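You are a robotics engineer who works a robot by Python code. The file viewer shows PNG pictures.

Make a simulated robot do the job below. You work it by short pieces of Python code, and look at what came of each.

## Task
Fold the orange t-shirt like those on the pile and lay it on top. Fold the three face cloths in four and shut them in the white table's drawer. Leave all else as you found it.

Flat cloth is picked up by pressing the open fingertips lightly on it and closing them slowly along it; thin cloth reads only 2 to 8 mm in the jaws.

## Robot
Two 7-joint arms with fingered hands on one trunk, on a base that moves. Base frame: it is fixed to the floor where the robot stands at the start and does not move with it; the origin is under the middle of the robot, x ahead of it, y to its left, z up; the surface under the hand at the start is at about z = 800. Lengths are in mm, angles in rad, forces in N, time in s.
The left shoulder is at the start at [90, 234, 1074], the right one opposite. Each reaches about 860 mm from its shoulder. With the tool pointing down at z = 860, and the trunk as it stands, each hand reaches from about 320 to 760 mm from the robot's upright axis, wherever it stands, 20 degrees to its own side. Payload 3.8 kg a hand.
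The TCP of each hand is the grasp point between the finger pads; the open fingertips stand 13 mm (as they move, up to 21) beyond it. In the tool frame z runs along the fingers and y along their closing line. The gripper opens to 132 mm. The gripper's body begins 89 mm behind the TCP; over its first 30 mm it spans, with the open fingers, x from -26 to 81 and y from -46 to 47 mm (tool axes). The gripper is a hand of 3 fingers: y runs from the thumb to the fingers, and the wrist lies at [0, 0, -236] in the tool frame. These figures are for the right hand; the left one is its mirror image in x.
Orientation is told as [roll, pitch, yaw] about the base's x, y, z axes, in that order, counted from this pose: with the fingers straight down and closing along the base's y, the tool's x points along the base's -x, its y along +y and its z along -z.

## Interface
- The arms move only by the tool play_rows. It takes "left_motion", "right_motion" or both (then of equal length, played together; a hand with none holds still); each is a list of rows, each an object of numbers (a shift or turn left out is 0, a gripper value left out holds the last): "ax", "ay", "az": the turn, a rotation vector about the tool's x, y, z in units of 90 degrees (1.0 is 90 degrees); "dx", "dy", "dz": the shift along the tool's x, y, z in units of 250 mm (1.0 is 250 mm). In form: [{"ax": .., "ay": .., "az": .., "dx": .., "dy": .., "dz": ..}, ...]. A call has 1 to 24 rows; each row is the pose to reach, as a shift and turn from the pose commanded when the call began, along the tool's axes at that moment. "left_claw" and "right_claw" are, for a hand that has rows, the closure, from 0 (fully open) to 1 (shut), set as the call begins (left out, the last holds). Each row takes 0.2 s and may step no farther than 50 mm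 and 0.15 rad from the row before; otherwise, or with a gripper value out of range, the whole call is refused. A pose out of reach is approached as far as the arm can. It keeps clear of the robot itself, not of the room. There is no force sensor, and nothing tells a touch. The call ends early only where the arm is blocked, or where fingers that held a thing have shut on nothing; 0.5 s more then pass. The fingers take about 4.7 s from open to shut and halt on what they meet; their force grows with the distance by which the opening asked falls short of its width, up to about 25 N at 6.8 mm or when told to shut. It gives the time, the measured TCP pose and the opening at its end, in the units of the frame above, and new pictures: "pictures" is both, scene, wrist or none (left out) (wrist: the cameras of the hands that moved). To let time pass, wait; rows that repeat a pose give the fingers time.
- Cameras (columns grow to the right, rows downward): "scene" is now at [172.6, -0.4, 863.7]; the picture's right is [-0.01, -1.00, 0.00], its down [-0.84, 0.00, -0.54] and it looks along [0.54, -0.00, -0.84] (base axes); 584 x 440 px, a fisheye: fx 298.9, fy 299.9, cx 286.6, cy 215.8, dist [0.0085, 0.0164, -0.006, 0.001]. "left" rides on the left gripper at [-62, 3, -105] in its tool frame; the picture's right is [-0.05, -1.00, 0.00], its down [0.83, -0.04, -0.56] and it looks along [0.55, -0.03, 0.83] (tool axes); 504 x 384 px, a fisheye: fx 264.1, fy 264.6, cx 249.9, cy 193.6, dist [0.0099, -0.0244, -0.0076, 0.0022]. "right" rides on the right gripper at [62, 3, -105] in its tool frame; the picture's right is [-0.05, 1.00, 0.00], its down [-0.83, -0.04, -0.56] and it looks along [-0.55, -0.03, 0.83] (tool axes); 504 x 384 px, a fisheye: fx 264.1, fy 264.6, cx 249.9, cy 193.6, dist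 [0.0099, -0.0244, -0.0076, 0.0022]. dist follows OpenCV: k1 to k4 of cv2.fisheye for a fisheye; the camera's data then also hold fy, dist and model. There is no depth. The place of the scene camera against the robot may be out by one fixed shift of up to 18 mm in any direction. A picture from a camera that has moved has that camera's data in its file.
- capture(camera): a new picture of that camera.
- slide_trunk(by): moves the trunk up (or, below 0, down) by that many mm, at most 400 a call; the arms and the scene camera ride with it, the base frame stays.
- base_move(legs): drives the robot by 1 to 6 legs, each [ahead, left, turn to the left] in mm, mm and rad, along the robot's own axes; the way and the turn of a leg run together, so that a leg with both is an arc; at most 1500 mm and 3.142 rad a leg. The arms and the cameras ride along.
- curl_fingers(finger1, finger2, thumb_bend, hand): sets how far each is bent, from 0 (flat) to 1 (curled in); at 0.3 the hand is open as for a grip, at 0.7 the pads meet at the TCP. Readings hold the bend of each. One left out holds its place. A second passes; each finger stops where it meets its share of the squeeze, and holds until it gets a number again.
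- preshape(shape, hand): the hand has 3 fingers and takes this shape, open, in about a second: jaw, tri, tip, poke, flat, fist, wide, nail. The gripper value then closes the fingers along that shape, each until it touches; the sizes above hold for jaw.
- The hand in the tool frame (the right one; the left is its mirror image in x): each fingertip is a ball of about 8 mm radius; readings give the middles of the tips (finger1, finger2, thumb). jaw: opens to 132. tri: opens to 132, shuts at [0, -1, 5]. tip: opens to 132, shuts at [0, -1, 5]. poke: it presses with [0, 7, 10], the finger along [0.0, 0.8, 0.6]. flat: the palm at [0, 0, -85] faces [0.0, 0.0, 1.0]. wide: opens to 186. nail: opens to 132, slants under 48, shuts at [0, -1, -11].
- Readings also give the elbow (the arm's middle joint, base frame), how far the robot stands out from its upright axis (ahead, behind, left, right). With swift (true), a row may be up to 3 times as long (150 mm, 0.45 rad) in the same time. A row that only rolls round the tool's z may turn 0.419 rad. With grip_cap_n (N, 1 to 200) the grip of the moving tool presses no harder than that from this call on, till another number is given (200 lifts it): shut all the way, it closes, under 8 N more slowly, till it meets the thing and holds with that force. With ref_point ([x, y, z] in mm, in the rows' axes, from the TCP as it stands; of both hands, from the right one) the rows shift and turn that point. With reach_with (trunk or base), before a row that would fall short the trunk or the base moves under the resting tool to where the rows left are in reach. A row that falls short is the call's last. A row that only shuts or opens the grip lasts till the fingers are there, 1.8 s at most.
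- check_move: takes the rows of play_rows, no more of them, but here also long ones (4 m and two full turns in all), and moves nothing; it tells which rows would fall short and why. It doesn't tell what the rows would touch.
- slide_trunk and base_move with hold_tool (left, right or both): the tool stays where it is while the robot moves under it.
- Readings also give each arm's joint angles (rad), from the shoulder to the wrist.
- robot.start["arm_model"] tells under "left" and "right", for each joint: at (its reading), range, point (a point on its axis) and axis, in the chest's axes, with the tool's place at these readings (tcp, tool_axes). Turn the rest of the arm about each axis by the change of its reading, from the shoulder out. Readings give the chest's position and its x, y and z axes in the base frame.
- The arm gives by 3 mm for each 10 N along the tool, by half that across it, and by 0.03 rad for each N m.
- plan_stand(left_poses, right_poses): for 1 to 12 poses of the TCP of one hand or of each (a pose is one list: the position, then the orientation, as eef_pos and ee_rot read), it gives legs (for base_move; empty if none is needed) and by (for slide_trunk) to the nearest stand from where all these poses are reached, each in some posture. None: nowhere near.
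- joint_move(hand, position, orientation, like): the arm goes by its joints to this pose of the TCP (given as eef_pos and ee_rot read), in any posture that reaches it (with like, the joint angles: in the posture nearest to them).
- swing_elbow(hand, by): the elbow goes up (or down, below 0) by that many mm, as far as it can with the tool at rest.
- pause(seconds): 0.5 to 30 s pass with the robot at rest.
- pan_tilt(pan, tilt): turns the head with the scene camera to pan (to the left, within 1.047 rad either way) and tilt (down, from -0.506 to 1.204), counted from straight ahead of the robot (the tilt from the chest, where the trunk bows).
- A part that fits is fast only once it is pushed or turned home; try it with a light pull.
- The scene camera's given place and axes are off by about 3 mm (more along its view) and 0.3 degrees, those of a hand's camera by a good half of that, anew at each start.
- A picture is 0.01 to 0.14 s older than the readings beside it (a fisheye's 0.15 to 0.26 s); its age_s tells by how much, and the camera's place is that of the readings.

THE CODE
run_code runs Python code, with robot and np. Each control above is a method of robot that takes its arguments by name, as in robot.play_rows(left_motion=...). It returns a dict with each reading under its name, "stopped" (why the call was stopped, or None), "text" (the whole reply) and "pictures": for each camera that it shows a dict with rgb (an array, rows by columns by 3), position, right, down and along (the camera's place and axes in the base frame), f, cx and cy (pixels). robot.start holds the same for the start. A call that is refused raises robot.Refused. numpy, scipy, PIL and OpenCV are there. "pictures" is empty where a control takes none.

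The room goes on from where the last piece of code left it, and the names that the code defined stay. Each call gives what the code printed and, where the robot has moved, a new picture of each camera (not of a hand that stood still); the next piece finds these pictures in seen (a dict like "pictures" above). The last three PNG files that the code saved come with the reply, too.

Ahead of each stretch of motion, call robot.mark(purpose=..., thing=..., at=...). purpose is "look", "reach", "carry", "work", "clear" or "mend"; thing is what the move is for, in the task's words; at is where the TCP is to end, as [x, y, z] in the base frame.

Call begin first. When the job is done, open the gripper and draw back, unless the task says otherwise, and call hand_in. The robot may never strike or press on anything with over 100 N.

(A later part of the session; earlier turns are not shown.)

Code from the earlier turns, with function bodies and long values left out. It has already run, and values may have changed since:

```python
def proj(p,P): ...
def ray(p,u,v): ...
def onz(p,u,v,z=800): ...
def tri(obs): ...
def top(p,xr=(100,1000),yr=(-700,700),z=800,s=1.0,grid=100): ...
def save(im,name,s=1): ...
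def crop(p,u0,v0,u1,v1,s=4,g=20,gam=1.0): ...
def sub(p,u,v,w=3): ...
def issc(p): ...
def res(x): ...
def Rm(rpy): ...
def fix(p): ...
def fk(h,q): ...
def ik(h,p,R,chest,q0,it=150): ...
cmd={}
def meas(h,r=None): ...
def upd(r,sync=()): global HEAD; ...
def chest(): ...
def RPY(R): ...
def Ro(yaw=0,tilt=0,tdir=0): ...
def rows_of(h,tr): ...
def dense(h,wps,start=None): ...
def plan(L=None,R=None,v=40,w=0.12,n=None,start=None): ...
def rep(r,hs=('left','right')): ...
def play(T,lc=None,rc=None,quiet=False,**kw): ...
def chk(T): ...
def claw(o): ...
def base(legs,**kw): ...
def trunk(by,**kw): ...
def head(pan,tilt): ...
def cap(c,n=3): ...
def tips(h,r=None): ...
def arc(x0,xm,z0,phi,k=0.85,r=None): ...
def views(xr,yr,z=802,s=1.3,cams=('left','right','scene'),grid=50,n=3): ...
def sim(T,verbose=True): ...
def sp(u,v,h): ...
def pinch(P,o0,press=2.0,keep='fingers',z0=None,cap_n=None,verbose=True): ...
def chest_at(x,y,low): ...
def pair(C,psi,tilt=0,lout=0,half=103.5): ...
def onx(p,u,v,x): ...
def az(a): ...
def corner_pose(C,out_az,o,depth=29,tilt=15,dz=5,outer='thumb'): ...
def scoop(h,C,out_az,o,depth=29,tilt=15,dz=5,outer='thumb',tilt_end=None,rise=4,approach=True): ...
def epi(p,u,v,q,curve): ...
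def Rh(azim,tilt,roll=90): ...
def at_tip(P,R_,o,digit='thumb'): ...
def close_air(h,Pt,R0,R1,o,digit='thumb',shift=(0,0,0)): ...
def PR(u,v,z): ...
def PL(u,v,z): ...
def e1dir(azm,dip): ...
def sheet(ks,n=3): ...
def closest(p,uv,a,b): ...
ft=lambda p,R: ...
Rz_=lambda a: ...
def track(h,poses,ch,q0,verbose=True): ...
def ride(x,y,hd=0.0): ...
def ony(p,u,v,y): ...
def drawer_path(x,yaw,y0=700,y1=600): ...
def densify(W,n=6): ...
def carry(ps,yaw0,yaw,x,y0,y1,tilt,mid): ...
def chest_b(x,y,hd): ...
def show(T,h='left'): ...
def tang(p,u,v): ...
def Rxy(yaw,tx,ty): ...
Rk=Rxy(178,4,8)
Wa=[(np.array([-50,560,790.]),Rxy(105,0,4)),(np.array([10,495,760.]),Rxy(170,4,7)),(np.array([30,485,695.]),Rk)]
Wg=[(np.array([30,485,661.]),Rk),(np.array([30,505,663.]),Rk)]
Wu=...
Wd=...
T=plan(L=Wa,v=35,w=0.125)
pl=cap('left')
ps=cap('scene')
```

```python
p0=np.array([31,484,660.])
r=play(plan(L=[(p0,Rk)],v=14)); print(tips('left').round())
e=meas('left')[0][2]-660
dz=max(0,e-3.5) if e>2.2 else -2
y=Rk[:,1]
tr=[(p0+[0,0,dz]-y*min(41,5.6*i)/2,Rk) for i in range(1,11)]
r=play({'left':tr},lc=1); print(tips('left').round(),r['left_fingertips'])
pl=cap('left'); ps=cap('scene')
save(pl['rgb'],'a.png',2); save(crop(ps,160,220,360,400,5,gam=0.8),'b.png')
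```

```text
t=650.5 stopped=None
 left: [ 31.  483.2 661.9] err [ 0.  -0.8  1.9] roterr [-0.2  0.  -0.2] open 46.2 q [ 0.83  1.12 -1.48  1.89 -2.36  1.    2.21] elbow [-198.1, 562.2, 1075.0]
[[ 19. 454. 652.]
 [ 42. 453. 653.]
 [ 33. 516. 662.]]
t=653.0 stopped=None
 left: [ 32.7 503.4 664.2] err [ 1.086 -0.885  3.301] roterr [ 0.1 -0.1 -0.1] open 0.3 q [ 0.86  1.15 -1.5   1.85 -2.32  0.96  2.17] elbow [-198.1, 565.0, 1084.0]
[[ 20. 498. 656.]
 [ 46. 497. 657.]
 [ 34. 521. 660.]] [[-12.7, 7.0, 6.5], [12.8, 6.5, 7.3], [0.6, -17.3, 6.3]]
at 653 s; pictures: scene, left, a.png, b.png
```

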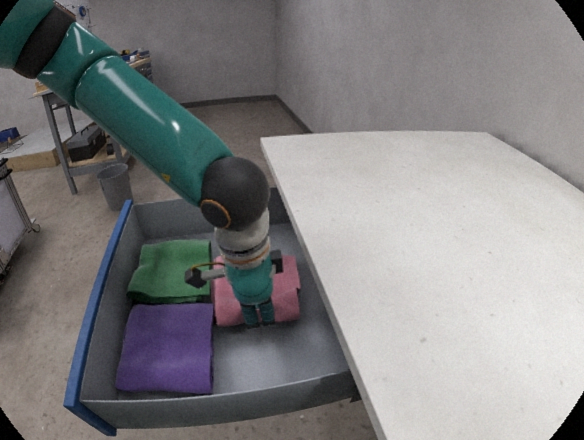

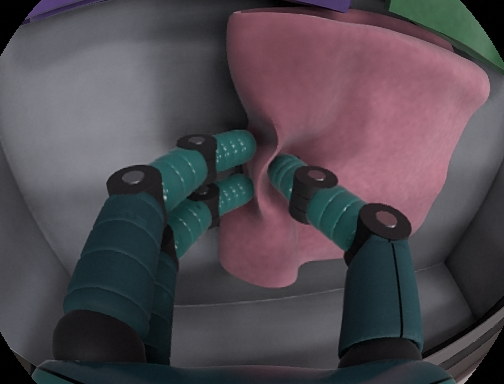

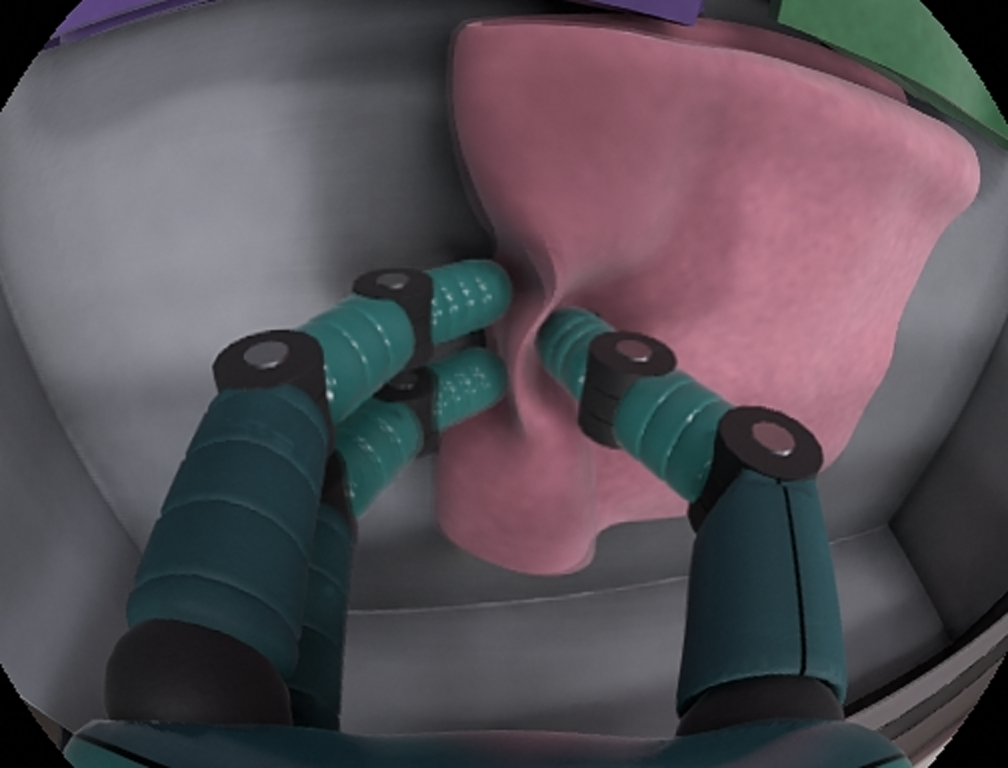

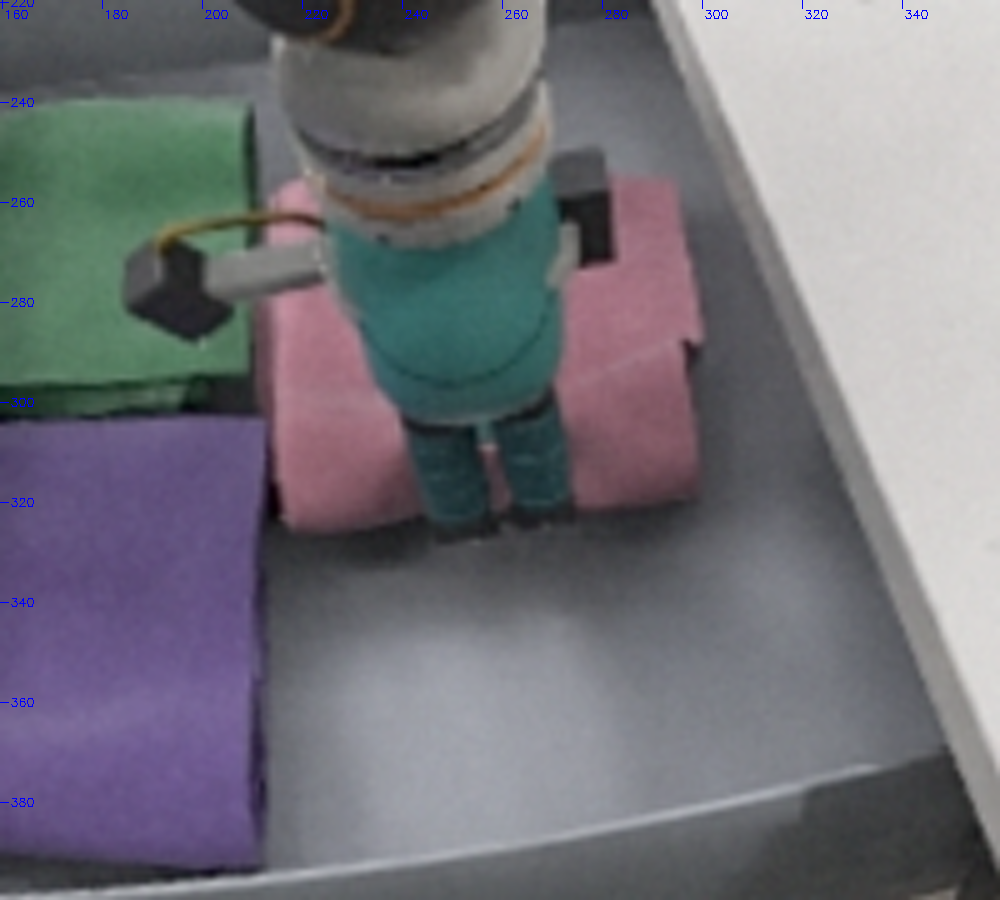

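```python
T=plan(L=[(np.array([32,520,715.]),Rxy(180,4,2)),(np.array([10,530,772.]),Rxy(182,3,-6))],v=18)
print(sim(T)); r=play(T); print(r['left_fingertips'])
pl=cap('left'); ps=cap('scene')
save(pl['rgb'],'a.png',2); save(crop(ps,160,200,360,400,5,gam=0.8),'b.png')
```

```text
left err 0.2 margins [1.99 1.11 1.07 0.58 0.56 1.05 0.85] q4 1.85 1.93 elbow z 1087
True
t=655.7 stopped=None
 left: [ 10.2 529.1 773.7] err [ 0.2 -0.9  1.7] roterr [-0.2 -0.1 -0.3] open 1.1 q [ 0.98  1.46 -1.42  1.94 -1.68  0.92  1.74] elbow [-249.0, 577.9, 1176.0]
[[-12.3, 3.4, 5.1], [12.3, 3.0, 4.6], [-0.6, -13.4, 3.7]]
at 656 s; pictures: scene, left, a.png, b.png
```

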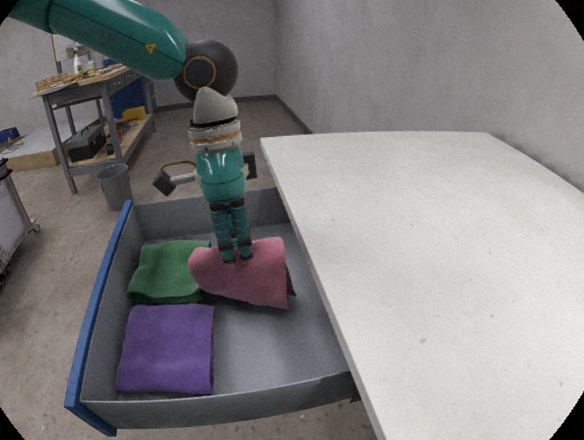

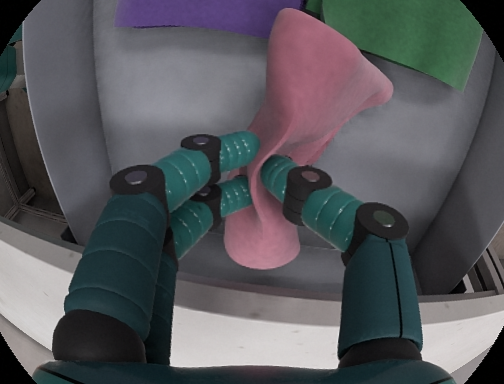

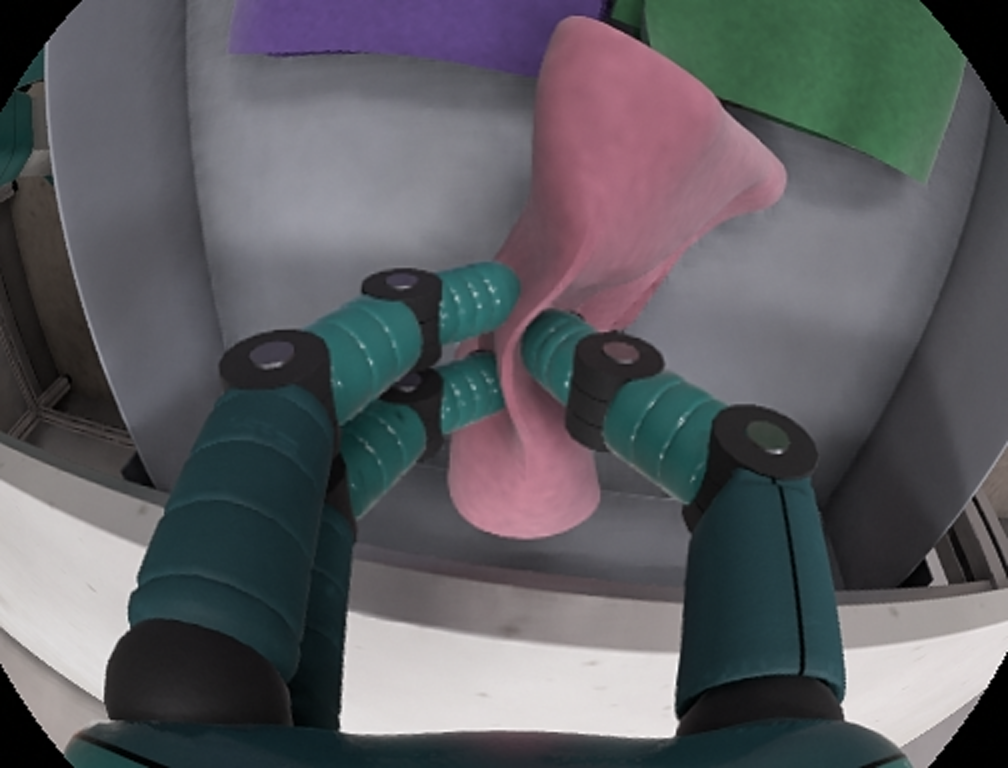

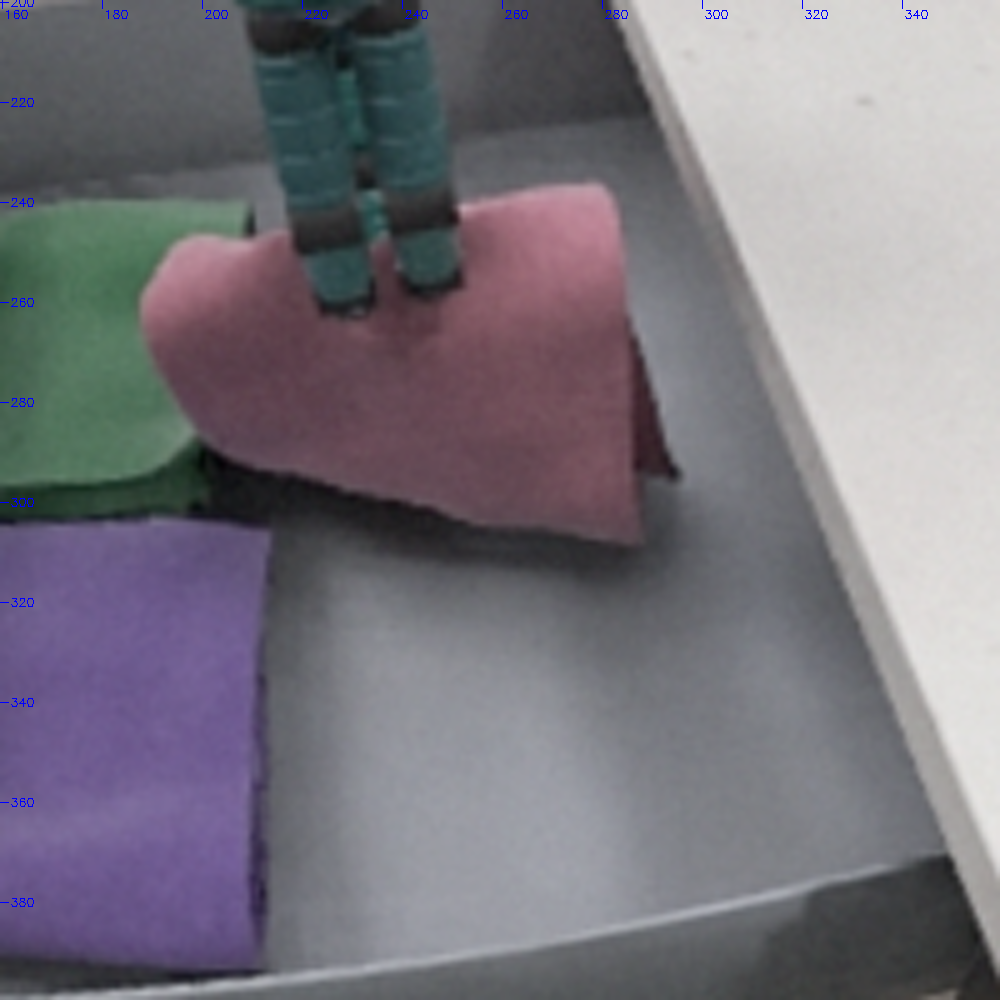

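```python
print(tri([(pl,525/2,538/2),(ps,282,240)]))
T=plan(L=[(np.array([8,528,815.]),Rxy(184,2,-11)),(np.array([6,490,830.]),Rxy(188,2,-17)),(np.array([6,448,822.]),Rxy(190,2,-22))],v=20)
print(sim(T)); r=play(T); print(r['left_fingertips'])
pl=cap('left'); ps=cap('scene')
save(pl['rgb'],'a.png',2); save(crop(ps,150,200,360,410,5,gam=0.8),'b.png')
```

```text
(array([ 76.825, 541.089, 770.552]), [2.523889929641048, 2.523889929641273])
left err 0.2 margins [1.94 1.02 1.15 0.47 1.2  0.99 1.22] q4 1.94 2.05 elbow z 1179
True
t=657.8 stopped=None
 left: [  6.3 447.5 823.6] err [ 0.3 -0.5  1.6] roterr [-0.1 -0.2  0.2] open 1.1 q [ 0.98  1.51 -1.34  2.05 -1.34  0.97  1.78] elbow [-259.9, 577.0, 1190.0]
[[-12.3, 3.4, 5.1], [12.3, 3.0, 4.6], [0.2, -11.6, 2.7]]
at 659 s; pictures: scene, left, a.png, b.png
```

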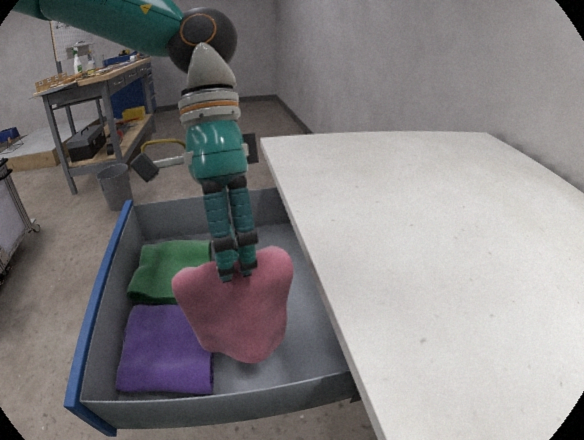

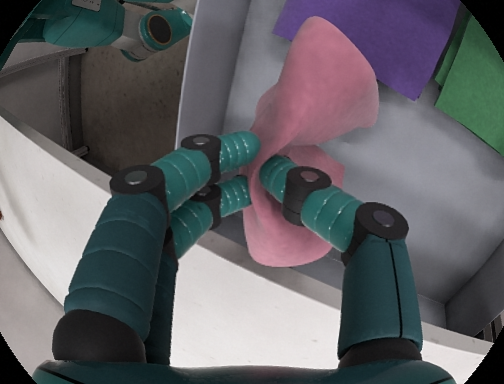

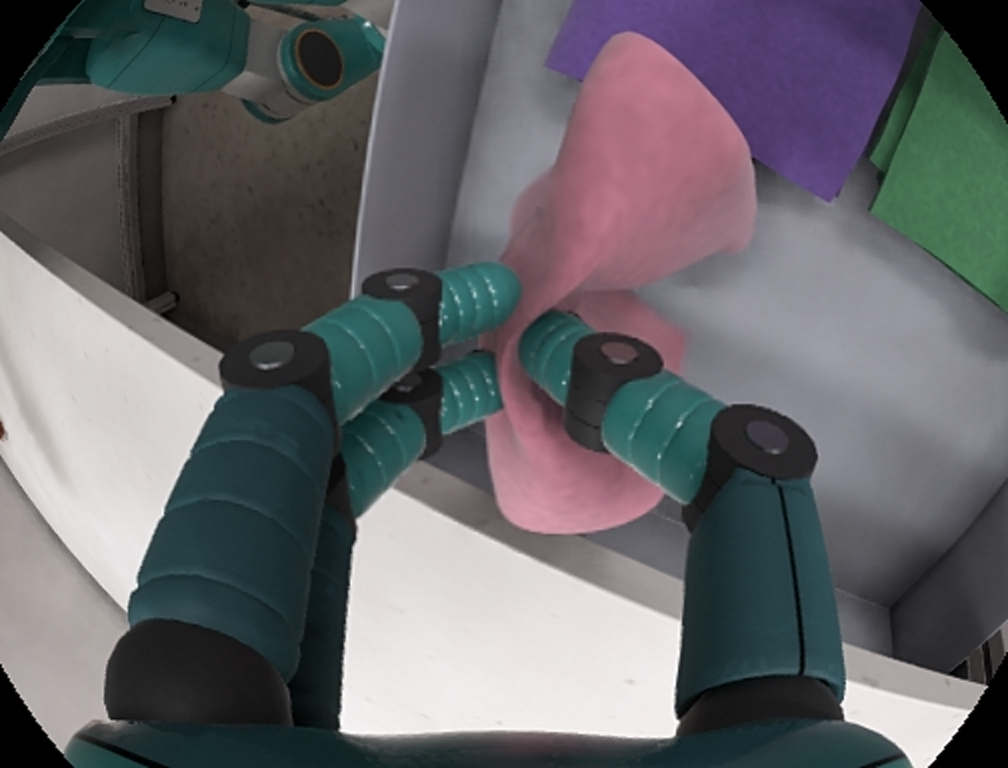

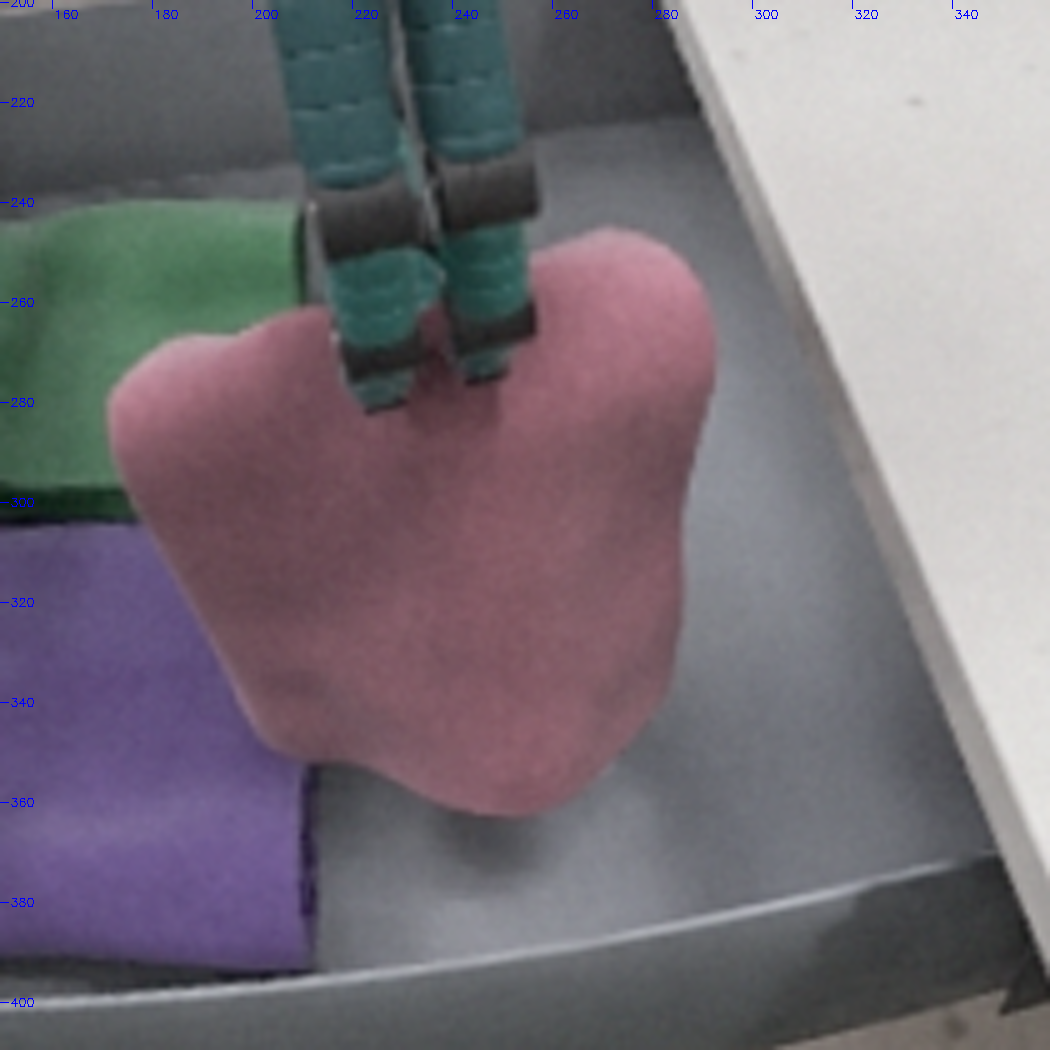

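```python
print('-x top',tri([(pl,628/2,33/2),(ps,172,283)]))
print('+x top',tri([(pl,560/2,533/2),(ps,285,255)]))
for y in (400,415,430): print(y,[ony(ps,u,v,y).round() for u,v in [(250,362),(205,349),(283,338)]])
for z in (670,690,710): print(z,[onz(pl,u/2,v/2,z).round() for u,v in [(748,248),(688,336),(515,210)]])
save(crop(pl,230,0,400,280,4,gam=1.2),'a.png')
```

```text
-x top (array([-71.318, 450.439, 799.535]), [0.8262051689795572, 0.8262051689795998])
+x top (array([ 68.613, 475.486, 802.52 ]), [4.6806486380996075, 4.680648638099598])
400 [array([  3., 400., 684.]), array([-47., 400., 732.]), array([ 47., 400., 731.])]
415 [array([  2., 415., 657.]), array([-52., 415., 708.]), array([ 50., 415., 707.])]
430 [array([  2., 430., 629.]), array([-56., 430., 684.]), array([ 53., 430., 683.])]
670 [array([ -6., 510., 670.]), array([ 48., 501., 670.]), array([ 18., 395., 670.])]
690 [array([-10., 508., 690.]), array([ 40., 498., 690.]), array([ 12., 402., 690.])]
710 [array([-14., 505., 710.]), array([ 32., 496., 710.]), array([  6., 408., 710.])]
at 659 s; pictures: a.png
```

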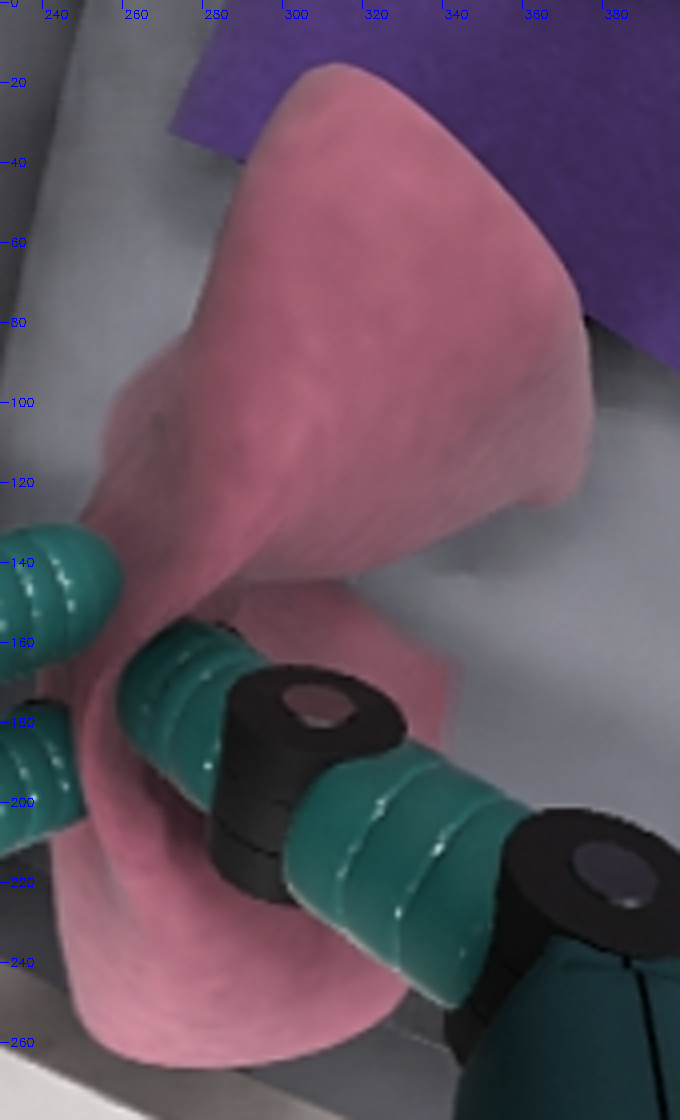

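```python
Wd=[(np.array([x,y,z],float),Rxy(yw,3,-t)) for x,y,z,t,yw in [(16,430,808,30,190),(19,436,788,33,190),(21,485,774,33,190),(25,540,760,32,190),(29,575,745,30,190)]]
T=plan(L=Wd,v=20); print(sim(T)); chk(T); r=play(T); print(r['left_fingertips'])
pl=cap('left'); ps=cap('scene')
save(pl['rgb'],'a.png',2); save(crop(ps,150,200,360,410,5,gam=0.8),'b.png')
```

```text
left err 0.2 margins [1.99 1.07 1.22 0.48 1.54 0.8  1.24] q4 1.21 2.04 elbow z 1112
True
every row is in reach
left fingertips at the last pose, as now bent (base frame): [[18.0, 567.0, 744.0], [42.0, 572.0, 744.0], [28.0, 583.0, 737.0]]
t=662.2 stopped=None
 left: [ 29.3 574.3 746.2] err [ 0.3 -0.7  1.2] roterr [-0.2 -0.1 -0.2] open 1.1 q [ 0.9   1.22 -1.31  1.21 -1.01  1.21  1.1 ] elbow [-202.0, 573.0, 1113.1]
[[-12.3, 3.4, 5.1], [12.0, 3.4, 4.6], [0.2, -11.6, 2.7]]
at 662 s; pictures: scene, left, a.png, b.png
```

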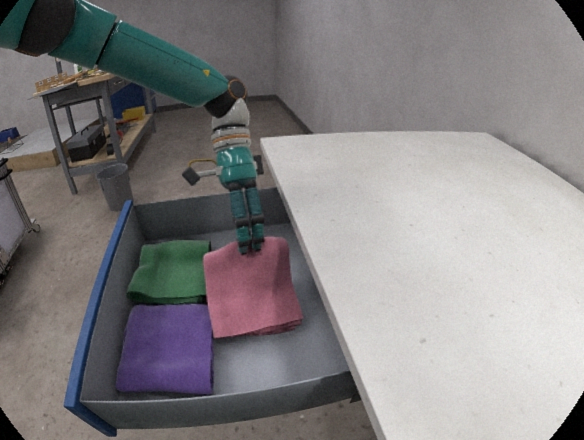

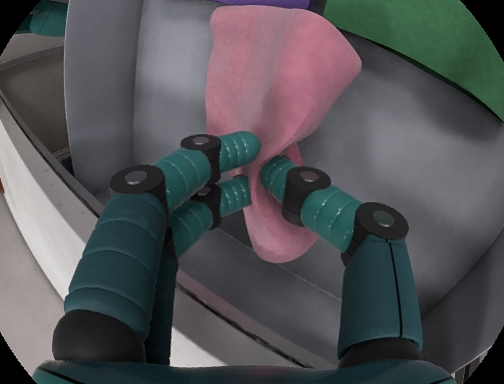

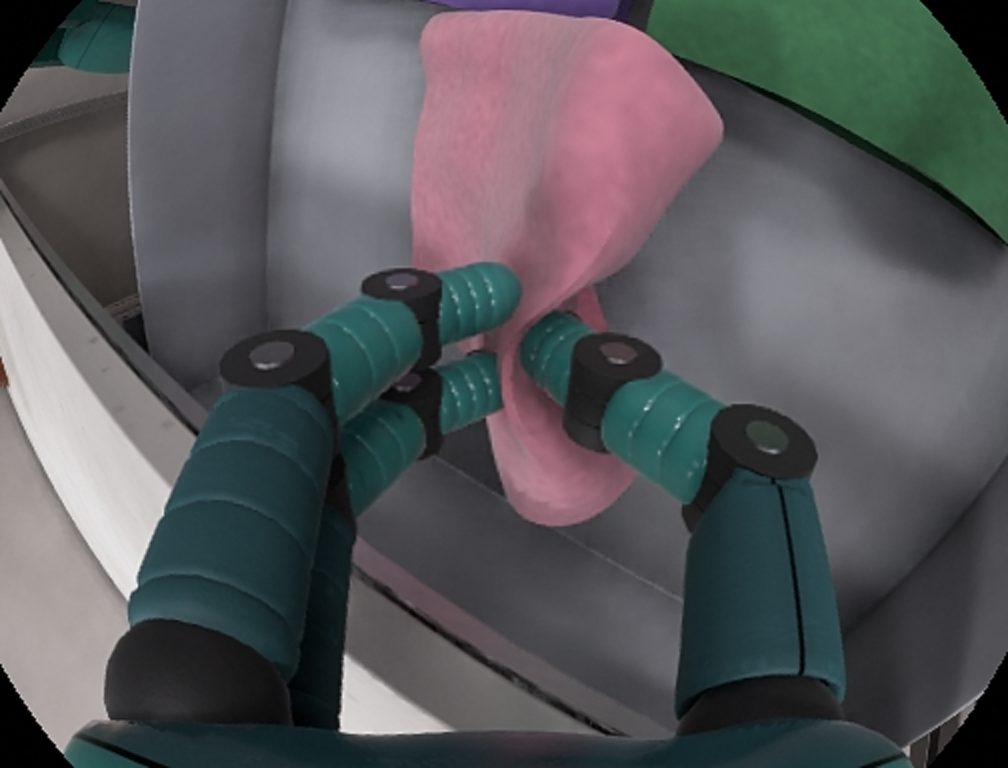

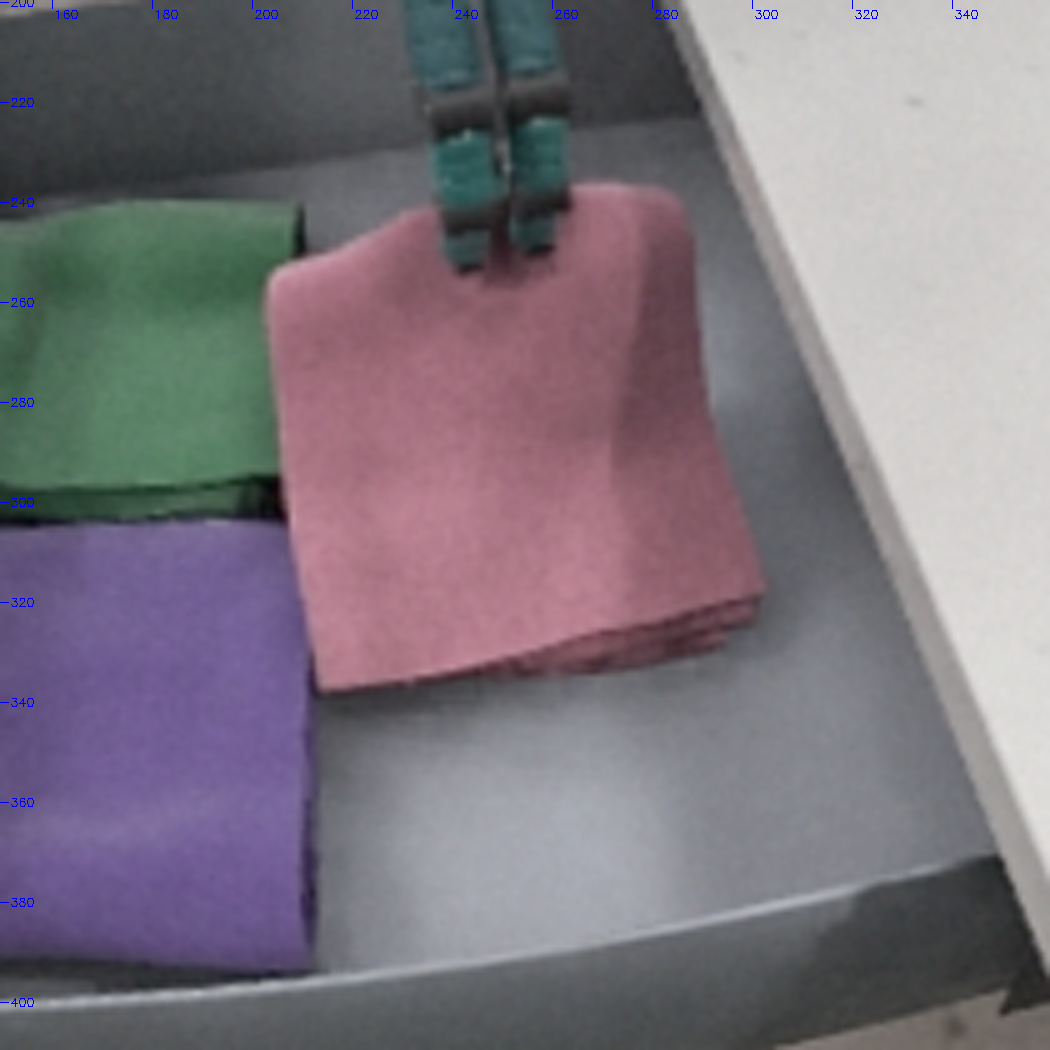

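```python
Wd=[(np.array([x,y,z],float),Rxy(yw,4,-t)) for x,y,z,t,yw in [(38,620,718,27,188),(42,655,686,22,185),(43,675,663,17,183)]]
T=plan(L=Wd,v=18); print(sim(T)); chk(T); r=play(T); print(tips('left').round())
pl=cap('left'); ps=cap('scene')
save(pl['rgb'],'a.png',2); save(crop(ps,150,200,360,410,5,gam=0.8),'b.png')
```

```text
left err 0.3 margins [2.04 1.27 1.25 0.46 1.77 0.76 1.91] q4 0.49 1.19 elbow z 1046
True
every row is in reach
left fingertips at the last pose, as now bent (base frame): [[32.0, 669.0, 660.0], [56.0, 671.0, 661.0], [43.0, 685.0, 658.0]]
t=664.7 stopped=None
 left: [ 43.1 674.5 666.4] err [ 0.1 -0.5  3.4] roterr [-0.1 -0.  -0.1] open 1.1 q [ 0.93  0.88 -1.31  0.52 -1.1   1.18  0.67] elbow [-123.1, 539.0, 1048.1]
[[ 31. 669. 662.]
 [ 56. 671. 664.]
 [ 43. 685. 660.]]
at 665 s; pictures: scene, left, a.png, b.png
```

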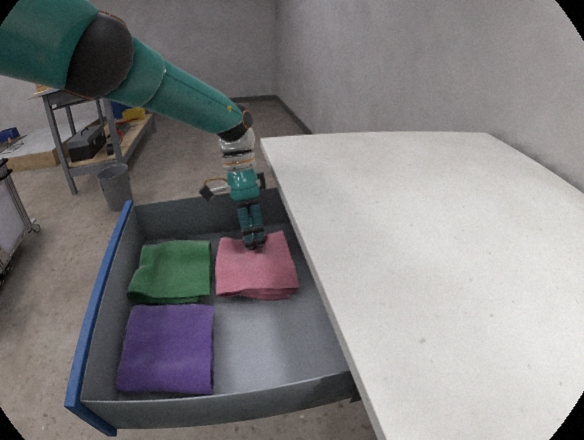

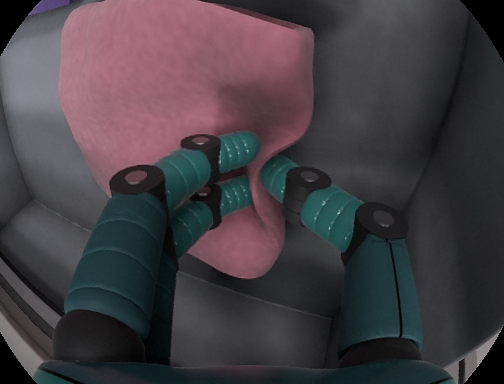

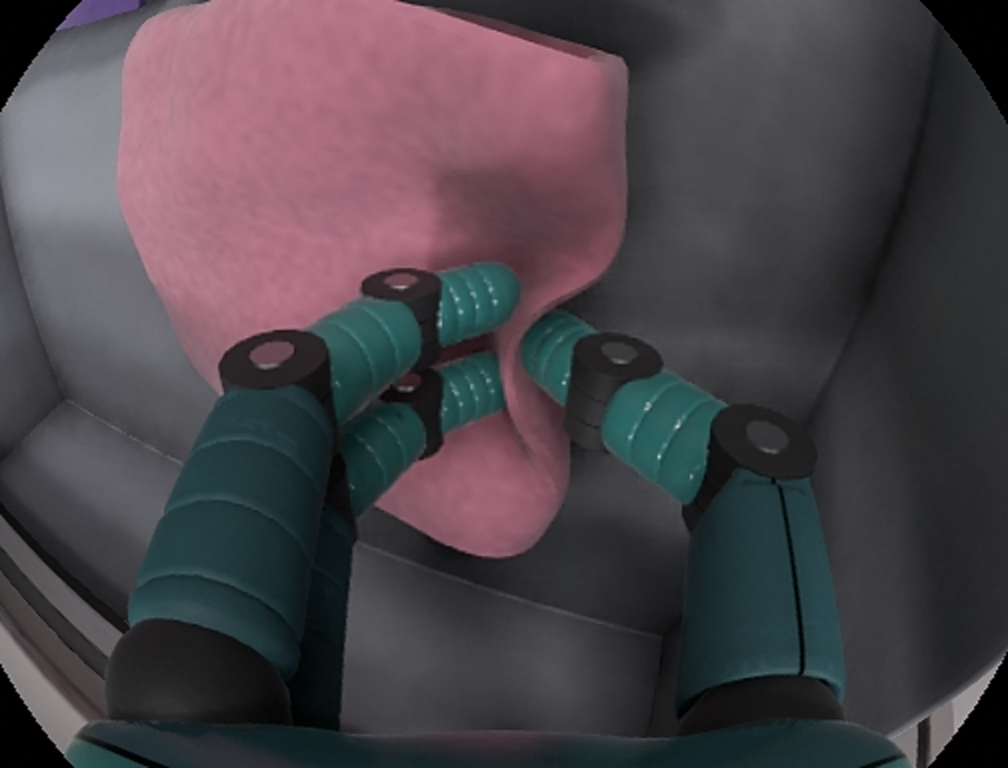

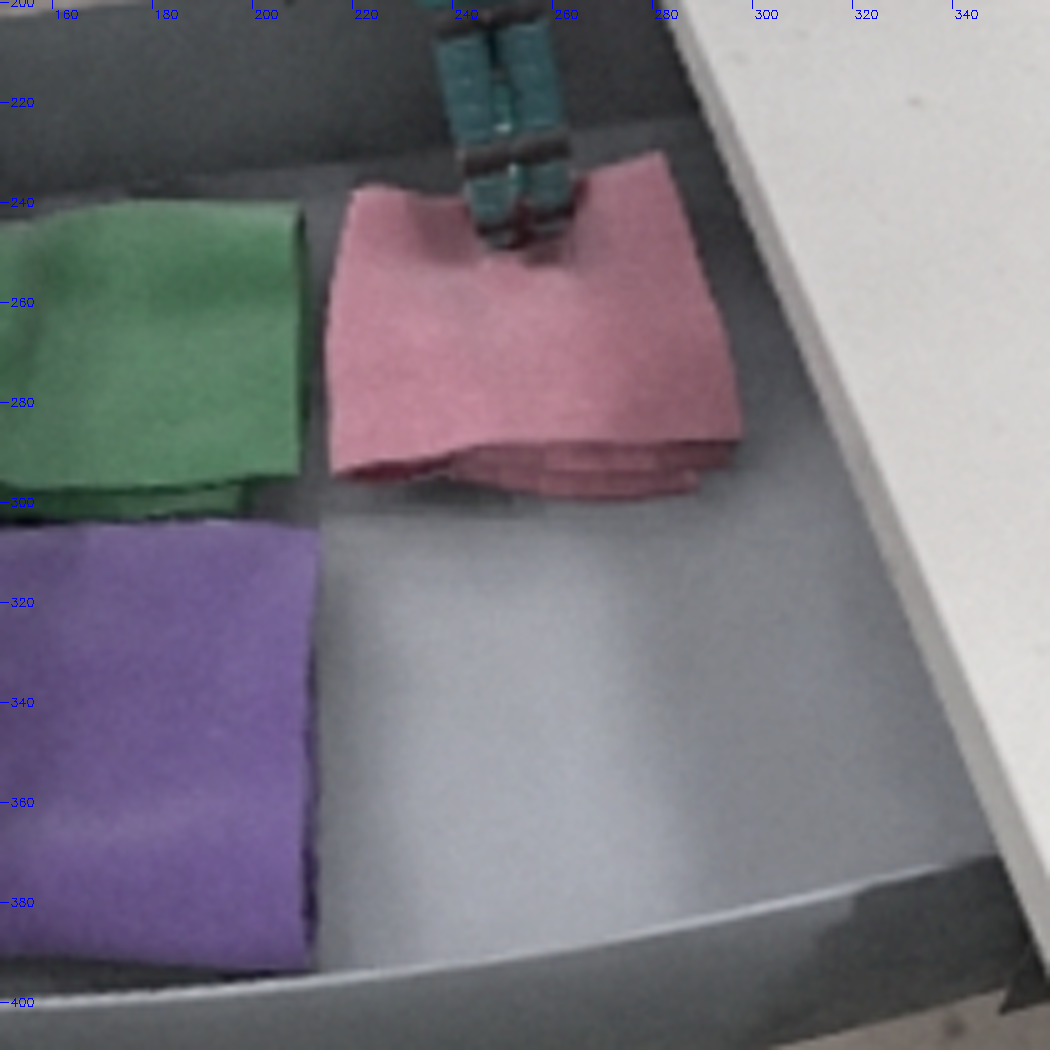

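```python
robot.mark(purpose='clear',thing='pink face cloth',at=[0,630,800])
R1=cmd['left'][1]
tr=[(np.array([43,675+dy,663+dz],float),R1) for dy,dz in [(0,4),(-1,8),(-2,11),(-3,14),(-4,16),(-4,18),(-3,27)]]
r=play({'left':tr},lc=claw(32),quiet=True)
T=plan(L=[(np.array([36,672,730.]),Rxy(182,5,-12)),(np.array([-30,600,810.]),Rxy(180,10,0))],v=30); print(sim(T))
r=play(T)
pl=cap('left',5); ps=cap('scene',5); plI=pl; psI=ps
save(pl['rgb'],'a.png',2); save(crop(ps,100,200,330,410,5,gam=0.8),'b.png')
Wc=[(np.array([-160,575,815.]),Rxy(180,25,0)),(np.array([-255,563,775.]),Rxy(180,38,0)),(np.array([-250,563,712.]),Rxy(180,42,0))]
Wp=[(np.array([-60,563,712.]),Rxy(180,50,0)),(np.array([108,563,712.]),Rxy(180,55,0))]
T=plan(L=Wc+Wp,v=40); print(sim(T)); chk(T); show(T)
```

```text
left err 0.1 margins [2.   0.87 1.14 0.55 1.22 0.88 1.47] q4 0.82 1.96 elbow z 1083
True
t=668.6 stopped=None
 left: [-29.7 599.2 811.4] err [ 0.3 -0.8  1.4] roterr [-0.1 -0.   0.1] open 34.2 q [ 0.92  1.7  -1.4   1.96 -1.64  0.75  1.54] elbow [-305.9, 563.1, 1226.0]
left err 0.2 margins [1.43 0.39 0.02 0.4  1.09 0.98 1.19] q4 1.61 2.11 elbow z 1131
True
every row is in reach
left fingertips at the last pose, as now bent (base frame): [[106.0, 539.0, 700.0], [119.0, 539.0, 720.0], [112.0, 589.0, 711.0]]
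[-39. 598. 811.] 0.0 [ 0.9   1.73 -1.41  1.99 -1.64  0.7   1.52] [-314.  559. 1231.]
[-58. 594. 813.] 0.0 [ 0.86  1.79 -1.42  2.03 -1.64  0.61  1.49] [-328.  552. 1244.]
[-85. 588. 814.] 0.2 [ 0.8   1.88 -1.46  2.08 -1.61  0.46  1.42] [-346.  539. 1262.]
[-121.  581.  815.] 0.2 [ 0.72  1.97 -1.53  2.11 -1.45  0.26  1.19] [-362.  524. 1283.]
[-156.  576.  815.] 0.2 [ 0.98  2.04 -1.92  2.11 -0.79  0.15  0.41] [-380.  509. 1293.]
[-196.  570.  810.] 0.1 [ 1.53  2.18 -2.54  2.03 -0.37  0.24 -0.2 ] [-421.  478. 1279.]
[-237.  565.  795.] 0.2 [ 1.26  2.06 -2.55  1.93  0.67  0.45 -1.25] [-396.  500. 1282.]
[-255.  563.  774.] 0.0 [ 1.04  1.87 -2.55  1.81  1.01  0.74 -1.54] [-362.  532. 1255.]
[-253.  563.  731.] 0.0 [ 0.89  1.64 -2.55  1.68  1.25  0.94 -1.66] [-326.  558. 1199.]
[-248.  563.  712.] 0.0 [ 0.81  1.55 -2.51  1.61  1.31  1.02 -1.68] [-316.  562. 1171.]
[-226.  563.  712.] 0.0 [ 0.83  1.54 -2.5   1.63  1.32  1.01 -1.68] [-311.  563. 1170.]
[-189.  563.  712.] 0.0 [ 0.88  1.53 -2.47  1.67  1.35  0.96 -1.7 ] [-302.  566. 1171.]
[-143.  563.  712.] 0.0 [ 0.94  1.51 -2.43  1.71  1.41  0.89 -1.72] [-289.  570. 1171.]
[-97. 563. 712.] 0.0 [ 0.99  1.47 -2.39  1.73  1.47  0.83 -1.75] [-274.  573. 1167.]
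[-56. 563. 712.] 0.0 [ 1.02  1.43 -2.35  1.73  1.53  0.8  -1.77] [-259.  576. 1162.]
[-20. 563. 712.] 0.0 [ 1.05  1.38 -2.31  1.73  1.59  0.76 -1.79] [-244.  578. 1156.]
[ 17. 563. 712.] 0.0 [ 1.07  1.34 -2.28  1.71  1.65  0.73 -1.8 ] [-227.  579. 1150.]
[ 53. 563. 712.] 0.0 [ 1.1   1.28 -2.24  1.68  1.7   0.7  -1.81] [-208.  578. 1143.]
[ 81. 563. 712.] 0.0 [ 1.11  1.24 -2.22  1.65  1.74  0.68 -1.81] [-194.  578. 1137.]
[ 99. 563. 712.] 0.0 [ 1.12  1.21 -2.2   1.62  1.76  0.66 -1.81] [-184.  576. 1133.]
[108. 563. 712.] 0.1 [ 1.13  1.19 -2.19  1.61  1.77  0.66 -1.8 ] [-179.  576. 1131.]
at 669 s; pictures: scene, left, a.png, b.png
```

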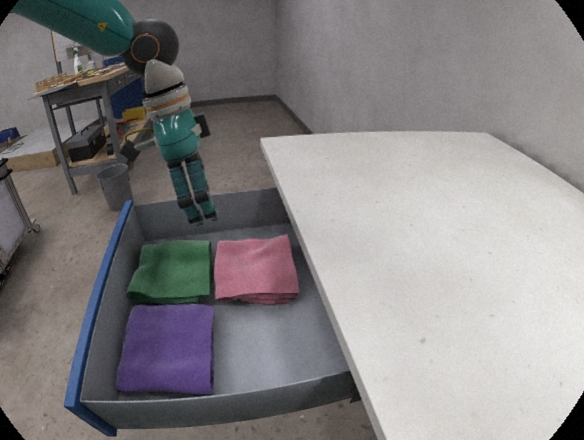

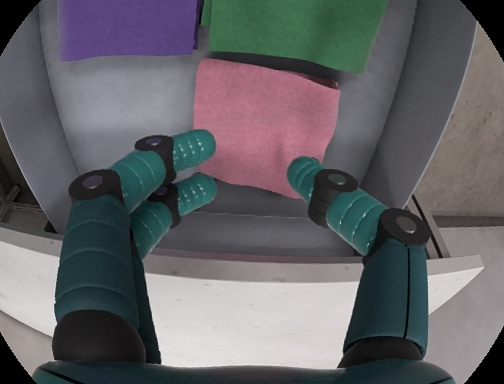

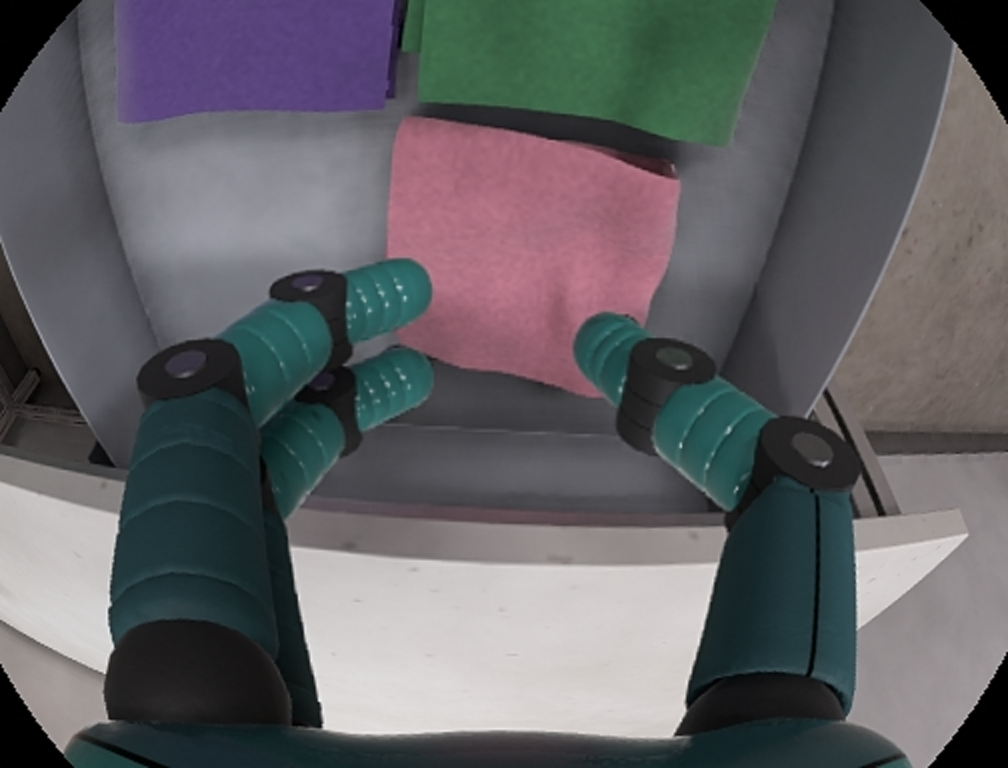

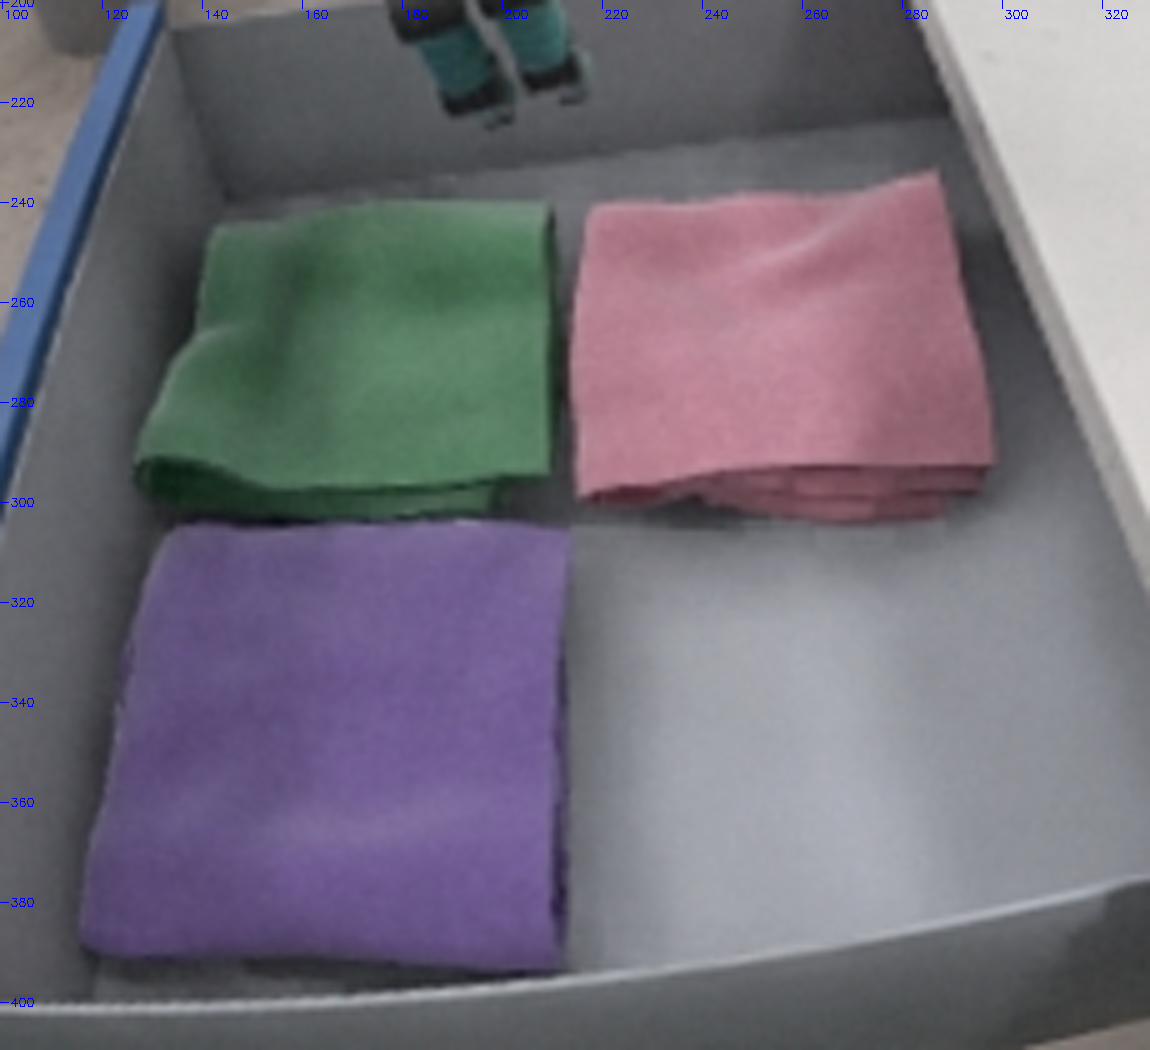

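```python
ps=cap('scene',24); pl=cap('left',12)
save(crop(ps,190,295,230,400,10,gam=0.6),'a.png')
save(crop(pl,150,0,230,70,13,gam=0.55),'b.png')
print(ps['position'],pl['position'])
for v in (305,315,325,335): print(v,onz(ps,213,v,643).round(),onz(ps,213,v,655).round())
print([onz(pl,u,v,z).round() for u,v,z in [(192.5,54,655),(197,49,650),(60,61,652)]])
```

```text
[   9.182  205.021 1045.1  ] [-108.2  596.1  904. ]
305 [-47. 542. 643.] [-45. 532. 655.]
315 [-48. 520. 643.] [-46. 511. 655.]
325 [-49. 500. 643.] [-47. 491. 655.]
335 [-50. 480. 643.] [-48. 472. 655.]
[array([-48., 543., 655.]), array([-51., 546., 650.]), array([-58., 384., 652.])]
at 669 s; pictures: a.png, b.png
```

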